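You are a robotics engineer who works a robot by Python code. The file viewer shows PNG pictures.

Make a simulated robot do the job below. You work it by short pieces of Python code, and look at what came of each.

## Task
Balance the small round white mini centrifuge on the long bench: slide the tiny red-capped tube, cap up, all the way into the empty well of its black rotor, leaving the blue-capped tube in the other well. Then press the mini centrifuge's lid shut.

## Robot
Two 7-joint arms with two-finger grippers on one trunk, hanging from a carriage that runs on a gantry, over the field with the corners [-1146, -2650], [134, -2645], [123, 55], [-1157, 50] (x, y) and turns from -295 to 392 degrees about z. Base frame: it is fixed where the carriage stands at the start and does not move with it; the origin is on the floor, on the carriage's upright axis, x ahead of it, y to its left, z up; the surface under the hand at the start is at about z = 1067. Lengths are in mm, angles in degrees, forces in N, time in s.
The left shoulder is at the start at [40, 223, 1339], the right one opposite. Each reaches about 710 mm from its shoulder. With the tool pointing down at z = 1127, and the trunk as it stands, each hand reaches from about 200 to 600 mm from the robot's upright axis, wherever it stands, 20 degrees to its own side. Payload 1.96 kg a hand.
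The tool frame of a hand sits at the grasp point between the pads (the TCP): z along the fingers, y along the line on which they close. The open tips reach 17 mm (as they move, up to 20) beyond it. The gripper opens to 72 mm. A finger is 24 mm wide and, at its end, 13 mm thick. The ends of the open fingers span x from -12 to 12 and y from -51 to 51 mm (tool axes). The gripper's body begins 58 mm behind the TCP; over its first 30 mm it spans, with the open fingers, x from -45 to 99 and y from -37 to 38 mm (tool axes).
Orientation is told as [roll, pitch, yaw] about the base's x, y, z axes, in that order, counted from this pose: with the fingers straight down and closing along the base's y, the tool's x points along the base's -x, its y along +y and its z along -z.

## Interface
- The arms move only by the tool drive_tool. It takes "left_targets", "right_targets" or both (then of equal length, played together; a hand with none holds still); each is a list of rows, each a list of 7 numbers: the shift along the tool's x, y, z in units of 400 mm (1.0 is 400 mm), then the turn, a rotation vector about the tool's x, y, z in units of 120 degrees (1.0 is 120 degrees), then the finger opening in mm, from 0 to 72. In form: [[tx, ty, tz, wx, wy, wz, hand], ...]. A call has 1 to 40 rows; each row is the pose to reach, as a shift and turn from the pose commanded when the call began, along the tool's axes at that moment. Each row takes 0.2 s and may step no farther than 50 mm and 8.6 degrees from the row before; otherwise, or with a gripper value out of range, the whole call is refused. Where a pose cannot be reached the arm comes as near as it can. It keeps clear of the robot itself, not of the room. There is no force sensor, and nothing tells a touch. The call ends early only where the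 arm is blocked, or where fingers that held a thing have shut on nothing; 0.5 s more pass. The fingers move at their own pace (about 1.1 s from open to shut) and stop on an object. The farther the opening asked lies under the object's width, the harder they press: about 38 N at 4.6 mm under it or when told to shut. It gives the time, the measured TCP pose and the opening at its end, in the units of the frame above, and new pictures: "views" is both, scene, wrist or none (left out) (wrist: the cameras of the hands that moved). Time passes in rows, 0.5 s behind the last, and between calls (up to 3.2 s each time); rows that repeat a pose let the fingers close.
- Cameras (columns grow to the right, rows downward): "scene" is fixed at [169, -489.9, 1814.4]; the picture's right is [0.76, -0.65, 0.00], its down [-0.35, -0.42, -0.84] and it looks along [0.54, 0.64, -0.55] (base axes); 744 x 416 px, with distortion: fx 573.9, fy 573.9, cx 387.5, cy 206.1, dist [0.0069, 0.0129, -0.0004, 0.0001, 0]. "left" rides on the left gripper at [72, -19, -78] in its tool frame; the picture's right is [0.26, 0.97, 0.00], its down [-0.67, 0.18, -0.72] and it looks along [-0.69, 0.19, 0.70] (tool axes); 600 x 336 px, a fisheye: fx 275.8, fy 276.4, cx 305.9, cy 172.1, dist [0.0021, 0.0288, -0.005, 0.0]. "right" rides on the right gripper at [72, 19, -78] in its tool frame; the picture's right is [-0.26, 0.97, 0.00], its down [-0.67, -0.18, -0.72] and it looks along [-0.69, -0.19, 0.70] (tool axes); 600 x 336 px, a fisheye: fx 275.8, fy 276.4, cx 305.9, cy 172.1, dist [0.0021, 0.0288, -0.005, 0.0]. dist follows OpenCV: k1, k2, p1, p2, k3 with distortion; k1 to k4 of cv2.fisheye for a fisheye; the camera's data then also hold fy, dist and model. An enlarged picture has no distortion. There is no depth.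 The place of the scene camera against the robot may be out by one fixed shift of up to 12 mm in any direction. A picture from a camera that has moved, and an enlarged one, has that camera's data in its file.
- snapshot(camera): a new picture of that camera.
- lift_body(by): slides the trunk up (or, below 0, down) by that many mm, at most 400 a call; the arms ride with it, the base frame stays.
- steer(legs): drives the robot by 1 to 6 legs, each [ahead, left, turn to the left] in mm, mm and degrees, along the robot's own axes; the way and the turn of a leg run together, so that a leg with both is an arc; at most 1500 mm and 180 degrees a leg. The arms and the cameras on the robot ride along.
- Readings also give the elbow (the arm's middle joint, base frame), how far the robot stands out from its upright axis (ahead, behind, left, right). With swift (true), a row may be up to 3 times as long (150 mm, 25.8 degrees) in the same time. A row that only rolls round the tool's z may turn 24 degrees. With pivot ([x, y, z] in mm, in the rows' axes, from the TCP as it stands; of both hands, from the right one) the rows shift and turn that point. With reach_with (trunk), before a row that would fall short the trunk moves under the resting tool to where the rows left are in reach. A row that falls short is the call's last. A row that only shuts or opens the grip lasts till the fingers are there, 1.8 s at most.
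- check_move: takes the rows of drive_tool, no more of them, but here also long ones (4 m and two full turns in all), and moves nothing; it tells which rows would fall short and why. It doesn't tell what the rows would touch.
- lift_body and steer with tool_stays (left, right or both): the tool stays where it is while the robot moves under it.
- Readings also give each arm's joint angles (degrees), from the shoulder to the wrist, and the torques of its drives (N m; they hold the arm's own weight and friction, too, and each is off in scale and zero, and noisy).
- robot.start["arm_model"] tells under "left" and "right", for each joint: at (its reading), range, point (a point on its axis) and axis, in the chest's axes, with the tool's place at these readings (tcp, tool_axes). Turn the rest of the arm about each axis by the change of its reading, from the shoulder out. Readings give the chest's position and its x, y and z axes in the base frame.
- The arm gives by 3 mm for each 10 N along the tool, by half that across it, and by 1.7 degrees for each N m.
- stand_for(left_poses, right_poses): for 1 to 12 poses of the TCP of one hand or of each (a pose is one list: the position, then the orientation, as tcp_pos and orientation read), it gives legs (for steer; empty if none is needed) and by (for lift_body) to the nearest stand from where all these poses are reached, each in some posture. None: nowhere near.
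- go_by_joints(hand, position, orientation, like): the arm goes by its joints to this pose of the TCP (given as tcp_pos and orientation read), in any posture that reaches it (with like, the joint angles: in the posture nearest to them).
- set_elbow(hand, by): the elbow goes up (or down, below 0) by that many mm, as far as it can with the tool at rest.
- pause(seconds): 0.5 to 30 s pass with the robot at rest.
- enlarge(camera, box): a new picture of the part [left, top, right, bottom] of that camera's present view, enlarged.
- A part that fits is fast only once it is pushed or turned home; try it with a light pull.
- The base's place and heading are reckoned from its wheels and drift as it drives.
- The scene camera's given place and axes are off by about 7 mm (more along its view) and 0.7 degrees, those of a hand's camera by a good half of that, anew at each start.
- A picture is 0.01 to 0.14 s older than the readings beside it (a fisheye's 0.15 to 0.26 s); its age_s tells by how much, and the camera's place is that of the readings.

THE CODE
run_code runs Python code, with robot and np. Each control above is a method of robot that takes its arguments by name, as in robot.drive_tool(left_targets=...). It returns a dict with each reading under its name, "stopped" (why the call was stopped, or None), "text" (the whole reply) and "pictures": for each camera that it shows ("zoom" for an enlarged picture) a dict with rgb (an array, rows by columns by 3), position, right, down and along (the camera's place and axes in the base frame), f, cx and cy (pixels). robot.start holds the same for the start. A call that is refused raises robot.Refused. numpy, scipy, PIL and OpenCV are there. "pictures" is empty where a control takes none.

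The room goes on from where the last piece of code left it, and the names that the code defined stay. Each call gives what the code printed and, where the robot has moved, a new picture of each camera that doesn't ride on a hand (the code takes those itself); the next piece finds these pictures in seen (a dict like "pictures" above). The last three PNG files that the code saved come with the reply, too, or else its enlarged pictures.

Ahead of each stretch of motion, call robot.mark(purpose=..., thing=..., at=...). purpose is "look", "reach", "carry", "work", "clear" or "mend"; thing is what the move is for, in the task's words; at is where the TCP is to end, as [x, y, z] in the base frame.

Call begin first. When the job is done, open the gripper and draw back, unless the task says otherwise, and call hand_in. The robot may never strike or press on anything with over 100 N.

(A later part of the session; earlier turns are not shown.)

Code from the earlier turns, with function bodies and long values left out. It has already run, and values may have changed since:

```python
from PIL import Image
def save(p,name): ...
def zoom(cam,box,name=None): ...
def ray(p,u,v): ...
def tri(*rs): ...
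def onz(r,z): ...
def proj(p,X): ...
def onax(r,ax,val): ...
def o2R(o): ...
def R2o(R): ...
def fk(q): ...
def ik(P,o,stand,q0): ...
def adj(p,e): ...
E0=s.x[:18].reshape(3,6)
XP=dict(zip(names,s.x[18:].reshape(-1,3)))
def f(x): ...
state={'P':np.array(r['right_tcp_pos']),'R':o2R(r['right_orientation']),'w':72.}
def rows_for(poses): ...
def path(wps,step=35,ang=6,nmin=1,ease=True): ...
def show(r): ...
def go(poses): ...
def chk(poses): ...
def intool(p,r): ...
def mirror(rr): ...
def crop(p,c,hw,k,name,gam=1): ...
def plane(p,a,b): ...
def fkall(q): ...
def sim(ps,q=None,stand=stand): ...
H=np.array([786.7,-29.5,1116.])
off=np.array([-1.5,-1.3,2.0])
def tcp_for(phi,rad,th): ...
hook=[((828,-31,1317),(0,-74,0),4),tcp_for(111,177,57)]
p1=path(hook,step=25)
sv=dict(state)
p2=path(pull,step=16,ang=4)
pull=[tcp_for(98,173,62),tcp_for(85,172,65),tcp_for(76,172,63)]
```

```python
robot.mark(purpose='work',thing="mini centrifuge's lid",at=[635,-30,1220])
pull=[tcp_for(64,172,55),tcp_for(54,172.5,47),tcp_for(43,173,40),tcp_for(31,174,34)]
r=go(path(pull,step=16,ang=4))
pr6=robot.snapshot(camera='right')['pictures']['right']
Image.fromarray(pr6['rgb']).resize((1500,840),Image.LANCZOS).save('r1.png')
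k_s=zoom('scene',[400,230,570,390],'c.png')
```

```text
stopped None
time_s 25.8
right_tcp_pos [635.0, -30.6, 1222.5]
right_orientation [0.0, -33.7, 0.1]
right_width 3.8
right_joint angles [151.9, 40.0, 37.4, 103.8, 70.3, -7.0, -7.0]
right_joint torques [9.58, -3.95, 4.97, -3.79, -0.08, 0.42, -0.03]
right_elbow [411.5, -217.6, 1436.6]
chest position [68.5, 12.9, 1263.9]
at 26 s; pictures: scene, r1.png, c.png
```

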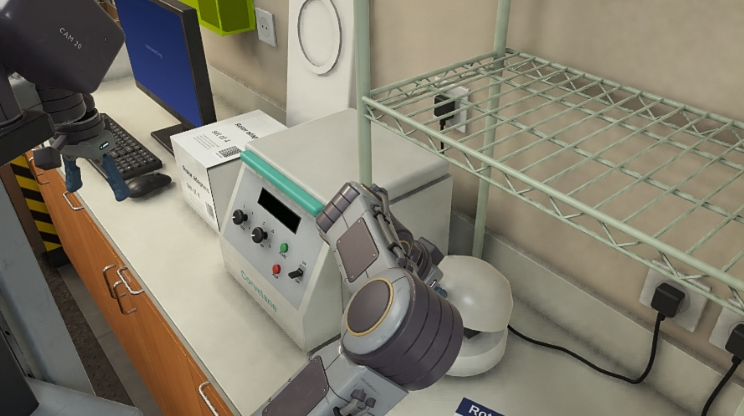

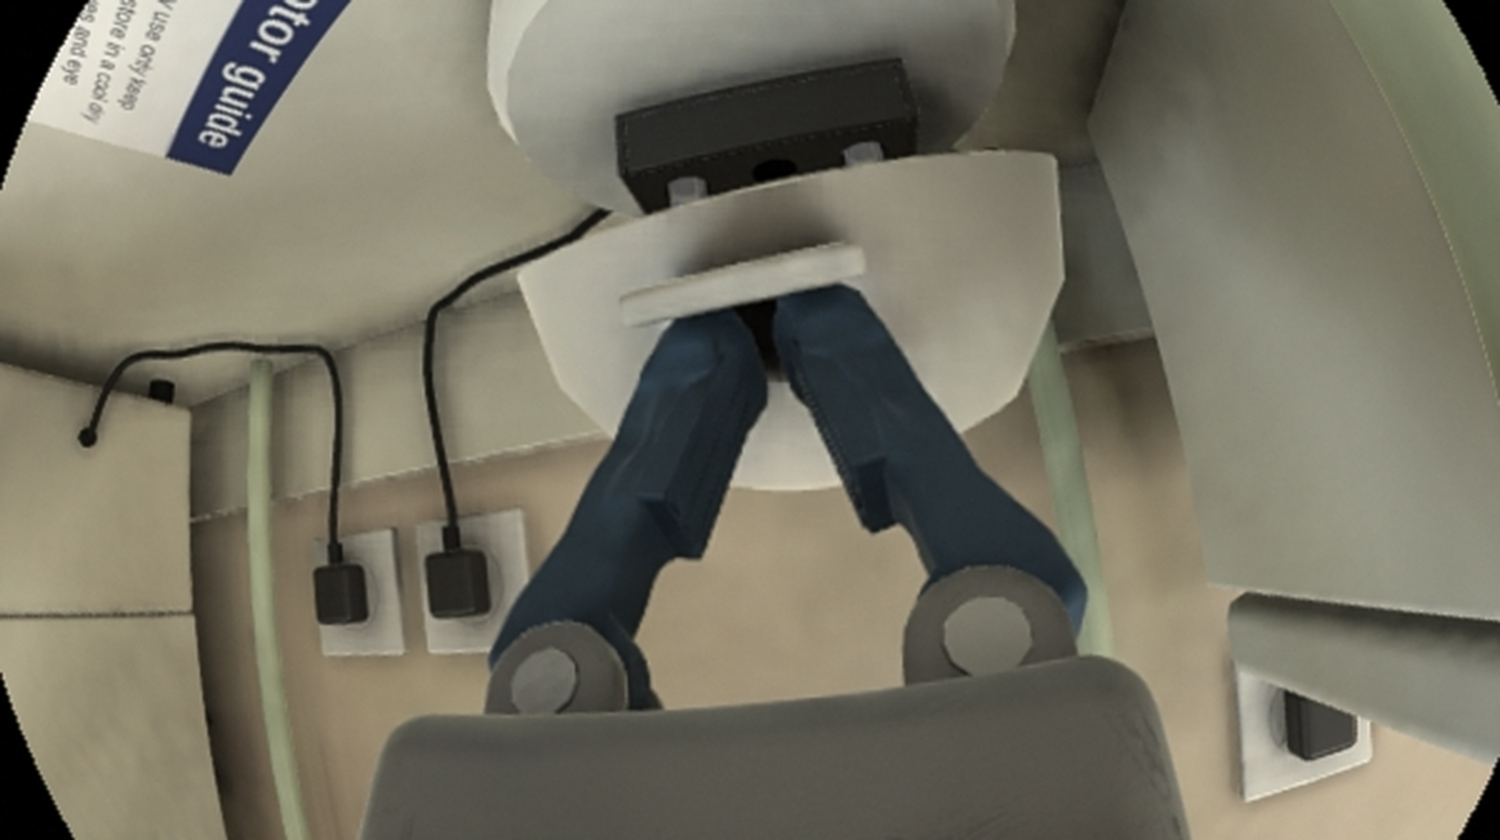

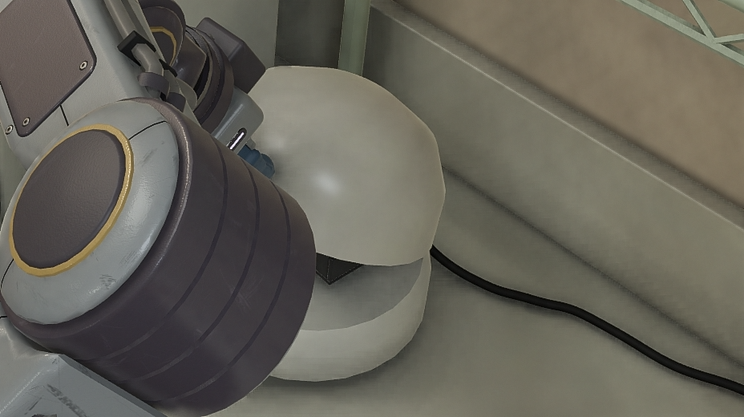

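```python
robot.mark(purpose='work',thing="mini centrifuge's lid",at=[615,-30,1155])
pull=[tcp_for(20,175.5,23),tcp_for(8.2,177.5,13)]
ps=path(pull,step=12,ang=3.5);t=chk(ps)
if 'every row is in reach' in t['text']:
    r=go(ps)
    pr7=robot.snapshot(camera='right')['pictures']['right']
    Image.fromarray(pr7['rgb']).resize((1500,840),Image.LANCZOS).save('r1.png')
    m_t=zoom('right',[220,30,400,170],'a.png')
    k_s=zoom('scene',[400,260,550,390],'c.png')
```

```text
every row is in reach
stopped None
time_s 27.9
right_tcp_pos [612.6, -31.2, 1160.0]
right_orientation [0.1, -12.8, 0.0]
right_width 2.8
right_joint angles [141.6, 40.4, 37.9, 95.2, 69.9, -22.9, -12.6]
right_joint torques [9.76, -3.61, 4.62, -3.73, -0.67, 0.63, -0.05]
right_elbow [430.8, -201.3, 1415.2]
chest position [68.2, 12.7, 1264.2]
at 28 s; pictures: scene, r1.png, a.png, c.png
```

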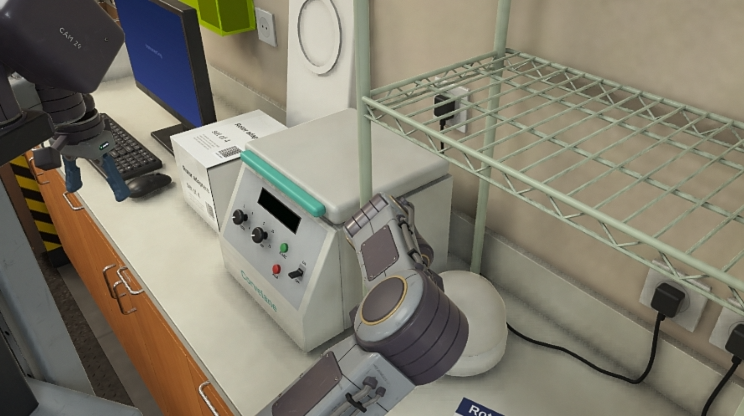

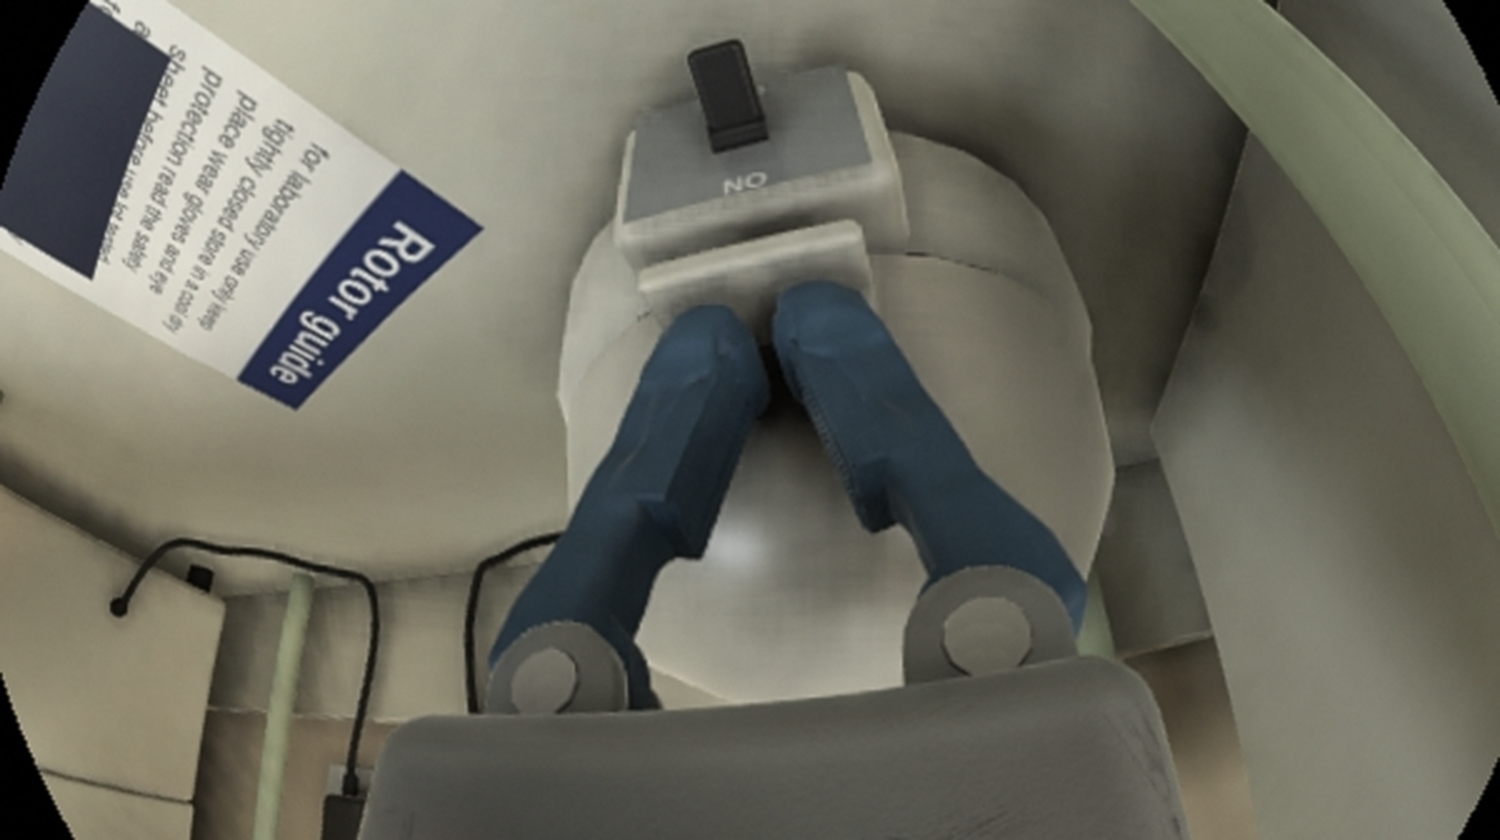

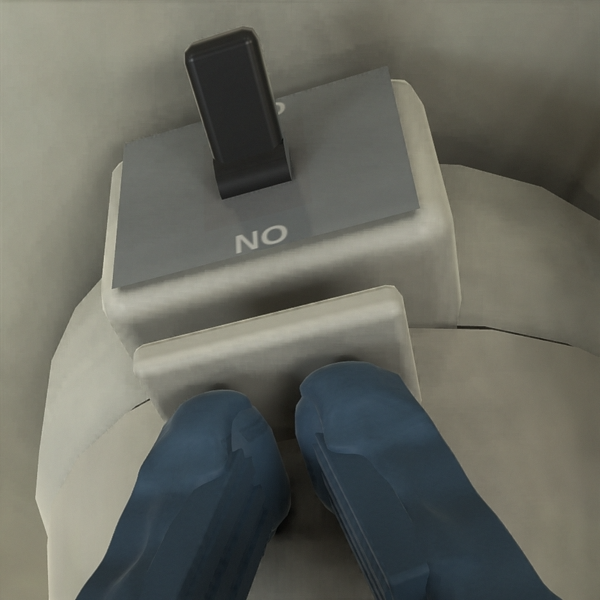

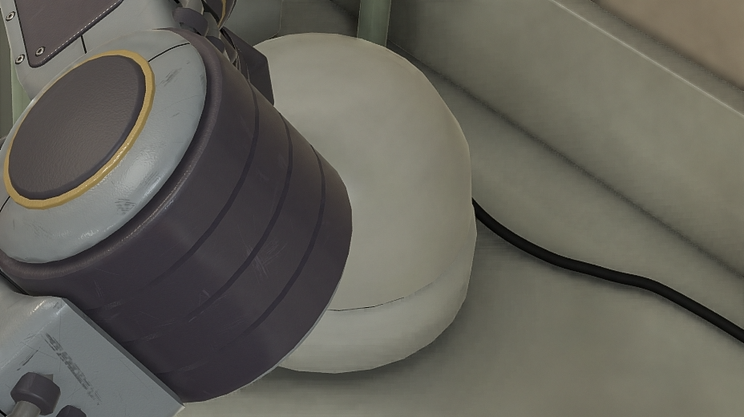

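```python
robot.mark(purpose='work',thing="mini centrifuge's lid",at=[612,-31,1155])
P=state['P'].copy();print(P)
r=go([(P+[-.4,0,-2.5],state['R'],4),(P+[-.8,0,-5],state['R'],4)])
m_t2=zoom('right',[220,30,400,170],'a.png')
k_s2=zoom('scene',[400,260,550,390],'c.png')
```

```text
[ 612.96  -30.8  1159.51]
time_s: 28.6
left_tcp_pos: [305.7, 364.5, 1352.2]
left_orientation: [0.0, 0.0, 33.3]
left_width: 72.0
left_joint angles: [162.7, -4.4, 19.4, 73.4, 54.3, -88.0, -34.4]
left_joint torques: [9.42, 2.45, -0.09, -5.19, 0.13, 0.06, -0.06]
left_elbow: [82.8, 253.2, 1504.3]
right_tcp_pos: [612.6, -31.1, 1157.3]
right_orientation: [0.1, -12.8, 0.0]
right_width: 3.2
right_joint angles: [141.5, 40.6, 37.9, 95.5, 69.8, -22.7, -12.4]
right_joint torques: [11.59, -3.6, 4.9, -3.42, -0.1, 0.35, -0.03]
right_elbow: [429.9, -202.6, 1414.9]
right joints allow a turn about the tool's z of: [190.0, -210.0]
trunk travel left (down, up): [-588.0, 252.0]
robot x, y, heading: [67.2, 11.6, 33.5]
stands out: [467.0, 94.0, 277.0, 454.0]
chest position: [68.4, 12.9, 1264.0]
chest axes: [[0.8357, 0.5491, -0.0001], [-0.5491, 0.8357, 0.0001], [0.0001, 0.0, 1.0]]
stopped in row 1 (right hand): the held thing left the tool; the commanded pose is now the measured one
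at 29 s; pictures: scene, a.png, c.png
```

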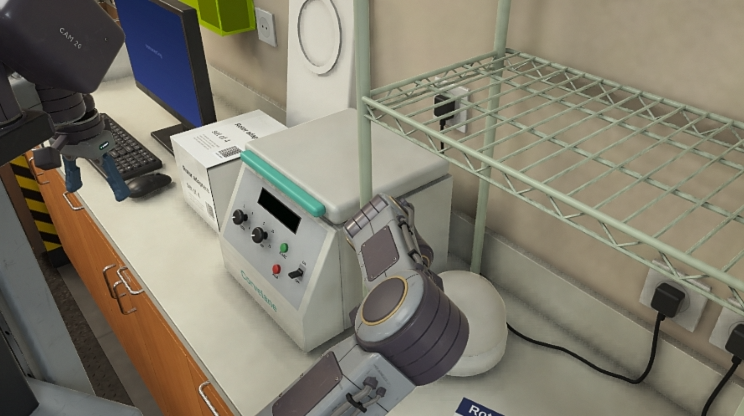

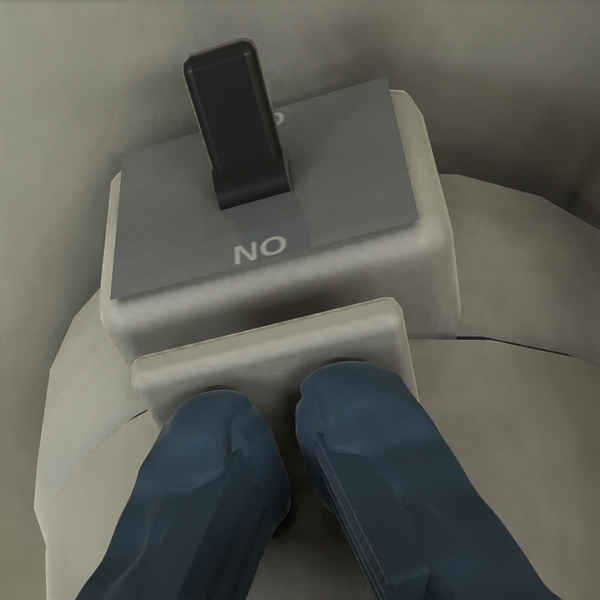

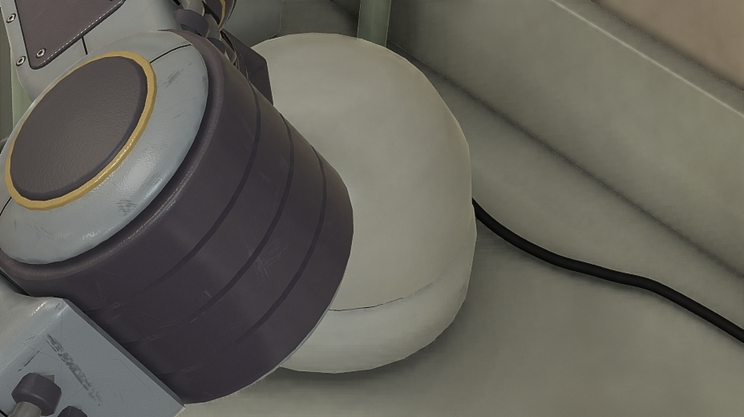

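```python
robot.mark(purpose='work',thing="mini centrifuge's lid",at=[612,-31,1153])
P=state['P'].copy()
r=go([(P+[-.3,0,-2],state['R'],4),(P+[-.6,0,-4.2],state['R'],4)])
m_t3=zoom('right',[220,30,400,170],'a.png')
k_s3=zoom('scene',[400,260,550,390],'c.png')
```

```text
stopped None
time_s 29.4
right_tcp_pos [612.5, -31.2, 1157.0]
right_orientation [0.2, -12.9, 0.0]
right_width 3.0
right_joint angles [141.5, 40.7, 37.9, 95.7, 69.7, -22.5, -12.2]
right_joint torques [7.48, -2.78, 3.34, -1.98, -0.36, 0.26, 0.0]
right_elbow [429.9, -202.6, 1414.9]
chest position [68.7, 12.8, 1264.3]
at 29 s; pictures: scene, a.png, c.png
```

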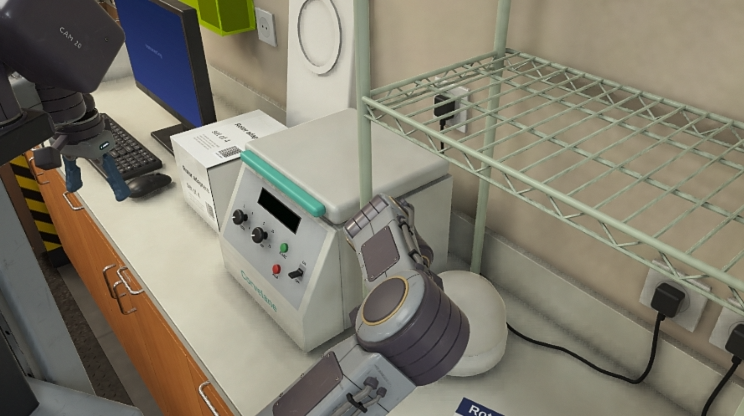

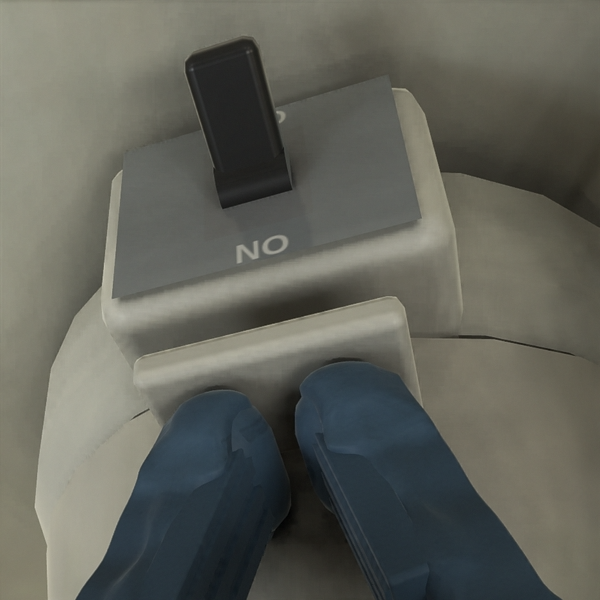

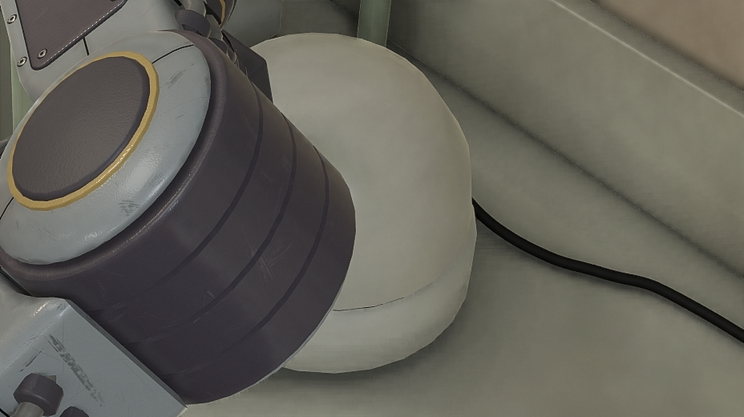

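```python
n_s=zoom('scene',[462,322,518,366],'c.png')
n_r=zoom('right',[345,75,445,175],'a.png')
n_l=zoom('right',[210,100,290,180],'b.png')
```

```text
at 29 s; pictures: c.png, a.png, b.png
```

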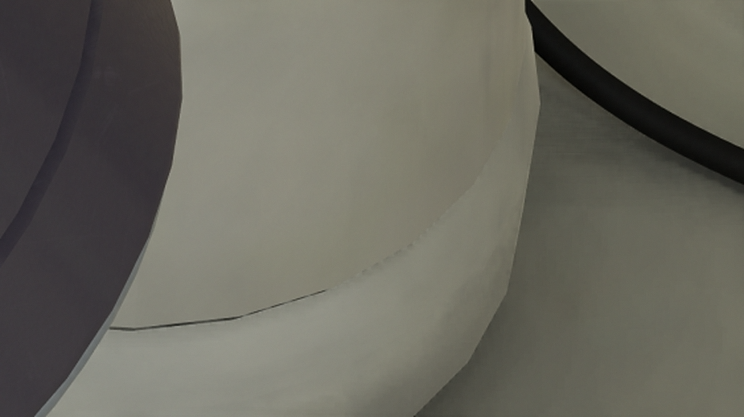

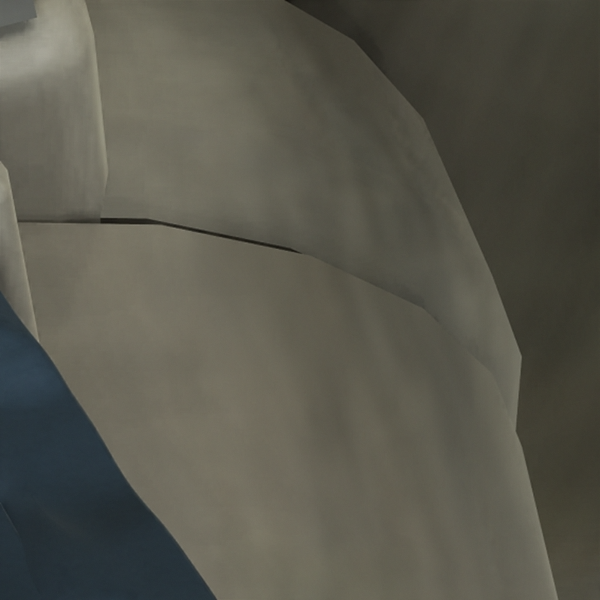

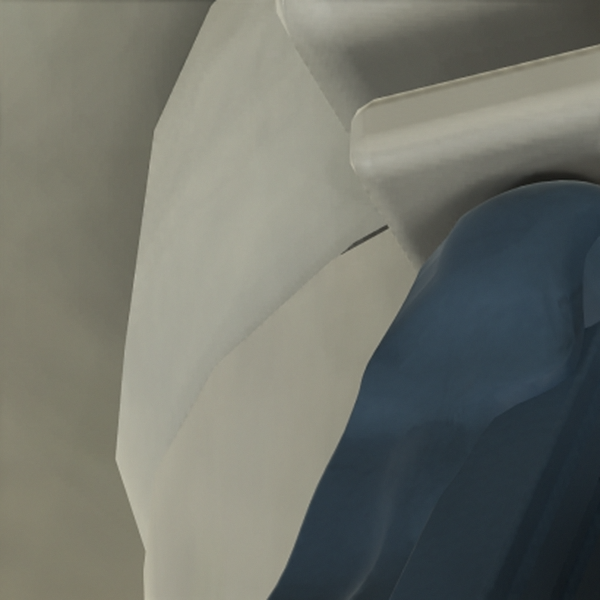

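```python
def oncyl(rr,c,rad):
    o,d=rr;a=d[:2]@d[:2];b=2*d[:2]@(o[:2]-c);cc=(o[:2]-c)@(o[:2]-c)-rad**2;D=b*b-4*a*cc
    return o+d*(-b-np.sqrt(max(D,0)))/(2*a)
na=adj(n_s,E0[0])
for uv in [(135,328),(238,316),(328,289),(405,247),(465,195)]: print('side',oncyl(ray(na,*uv),XP['hub'][:2],78.7))
for uv in [(153,224),(302,254),(425,309),(490,370)]: print('front L',oncyl(ray(n_r,*uv),np.array([705,-30.2]),78.7))
for uv in [(341,255),(214,366)]: print('front R',oncyl(ray(n_l,*uv),np.array([705,-30.2]),78.7))
print('base edge',oncyl(ray(n_r,145,218),np.array([705,-30.2]),76.5),oncyl(ray(na,135,331),XP['hub'][:2],76.5))
```

```text
side [ 655.42  -93.5  1119.75]
side [ 670.07 -102.68 1120.01]
side [ 685.68 -108.28 1120.13]
side [ 702.12 -110.48 1120.45]
side [ 718.7  -109.17 1120.36]
front L [ 633.5     2.69 1115.8 ]
front L [ 642.5    17.63 1116.19]
front L [ 656.09   31.46 1116.11]
front L [ 670.09   40.34 1116.13]
front R [ 634.59  -65.36 1114.61]
front R [ 646.42  -82.76 1112.91]
base edge [ 635.79    2.39 1112.57] [ 657.23  -92.12 1116.57]
at 29 s; pictures: none, as the robot has not moved
```

```python
robot.mark(purpose='clear',thing="mini centrifuge's lid",at=[530,-50,1225])
ps=path([((604,-31,1185),(0,-14,0),10),((530,-50,1225),(0,-18,0),72)],step=25);t=chk(ps)
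if 'every row is in reach' in t['text']:
    r=go(ps)
    pr8=robot.snapshot(camera='right')['pictures']['right']
    Image.fromarray(pr8['rgb']).resize((1500,840),Image.LANCZOS).save('r1.png')
    uv=proj(pr8,[650,-31,1125])[0].astype(int)
    z=zoom('right',[int(uv[0]-100),int(max(0,uv[1]-80)),int(uv[0]+100),int(uv[1]+100)],'a.png')
    k_s4=zoom('scene',[400,260,550,390],'c.png')
```

```text
every row is in reach
stopped None
time_s 31.1
right_tcp_pos [529.7, -49.3, 1226.2]
right_orientation [0.1, -18.3, -0.2]
right_width 72.0
right_joint angles [164.1, 43.6, 39.6, 119.3, 77.5, -27.1, 1.1]
right_joint torques [7.29, -4.77, 4.74, -3.72, 0.12, 0.21, 0.06]
right_elbow [379.2, -252.5, 1450.9]
chest position [67.2, 11.8, 1263.3]
at 31 s; pictures: scene, r1.png, a.png, c.png
```

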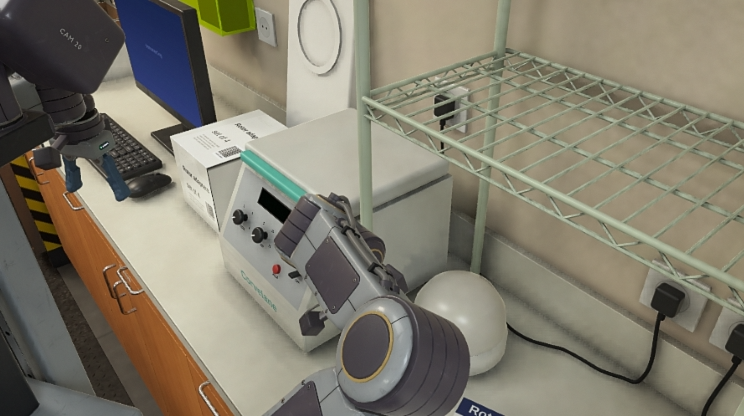

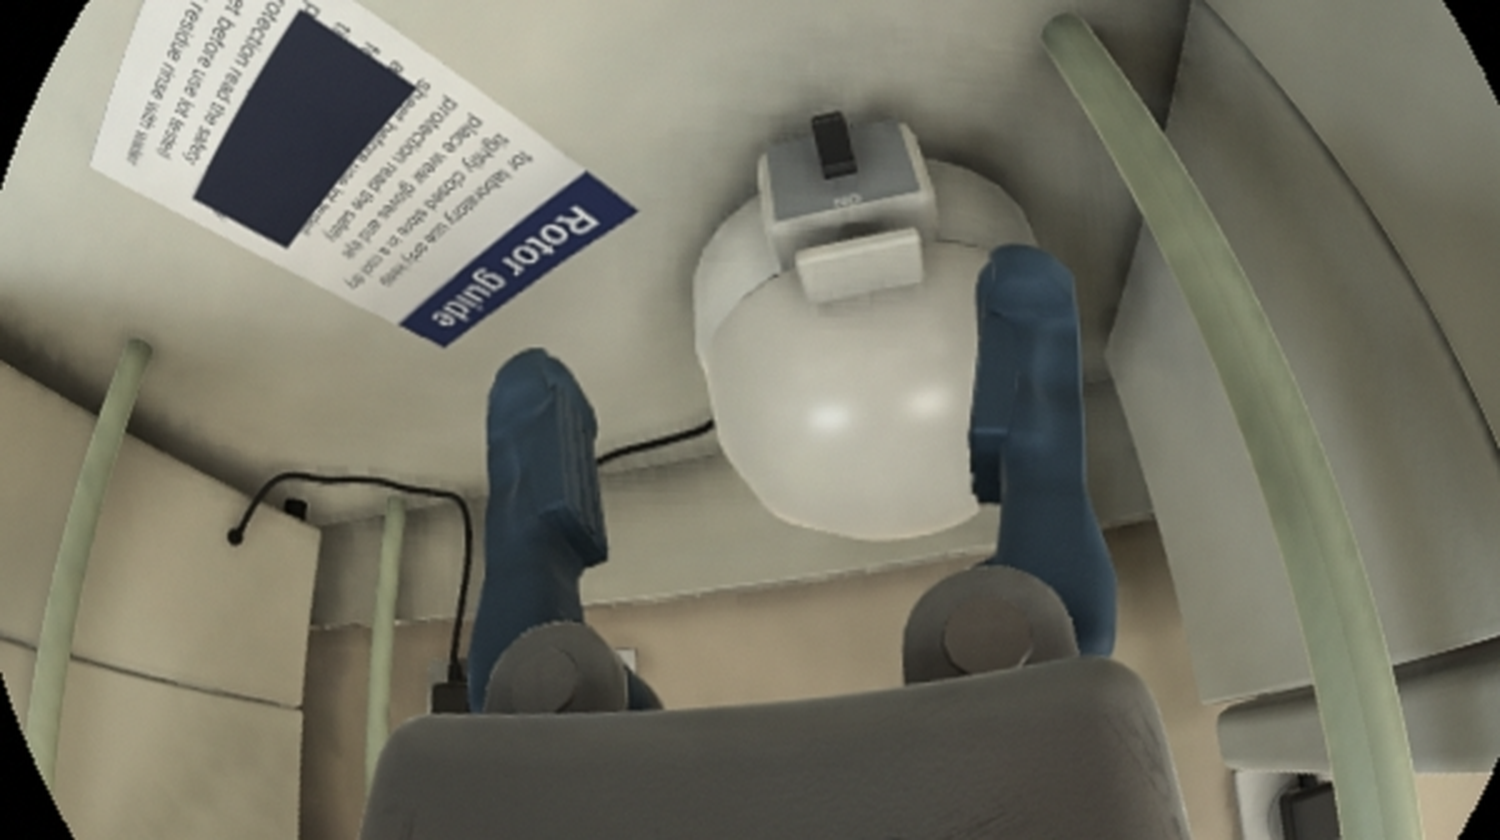

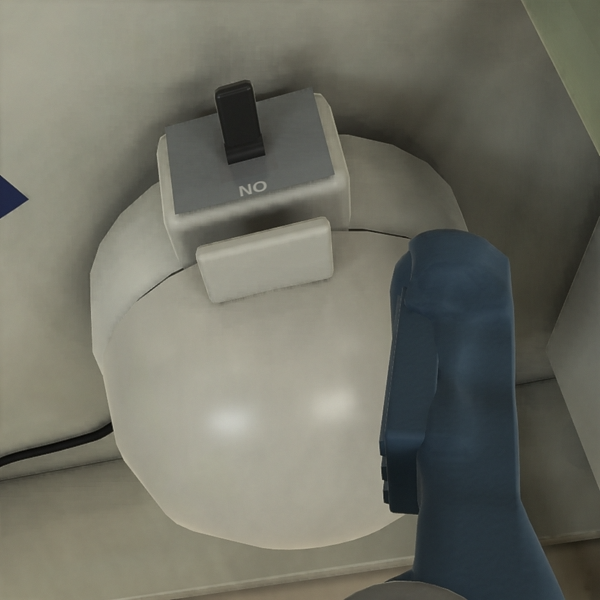

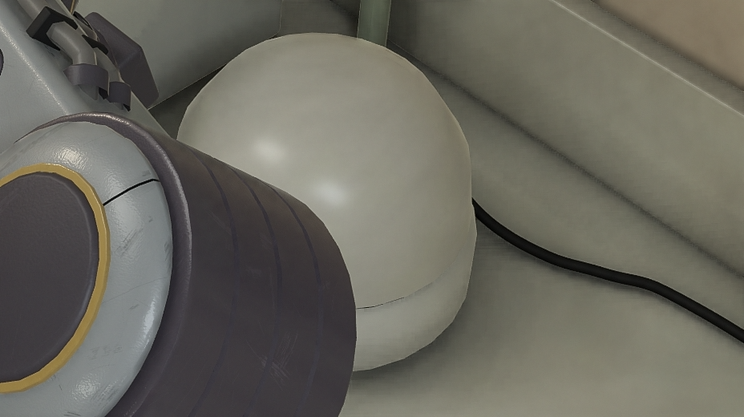

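Request:
hand_in()

```text
Handed in.
```

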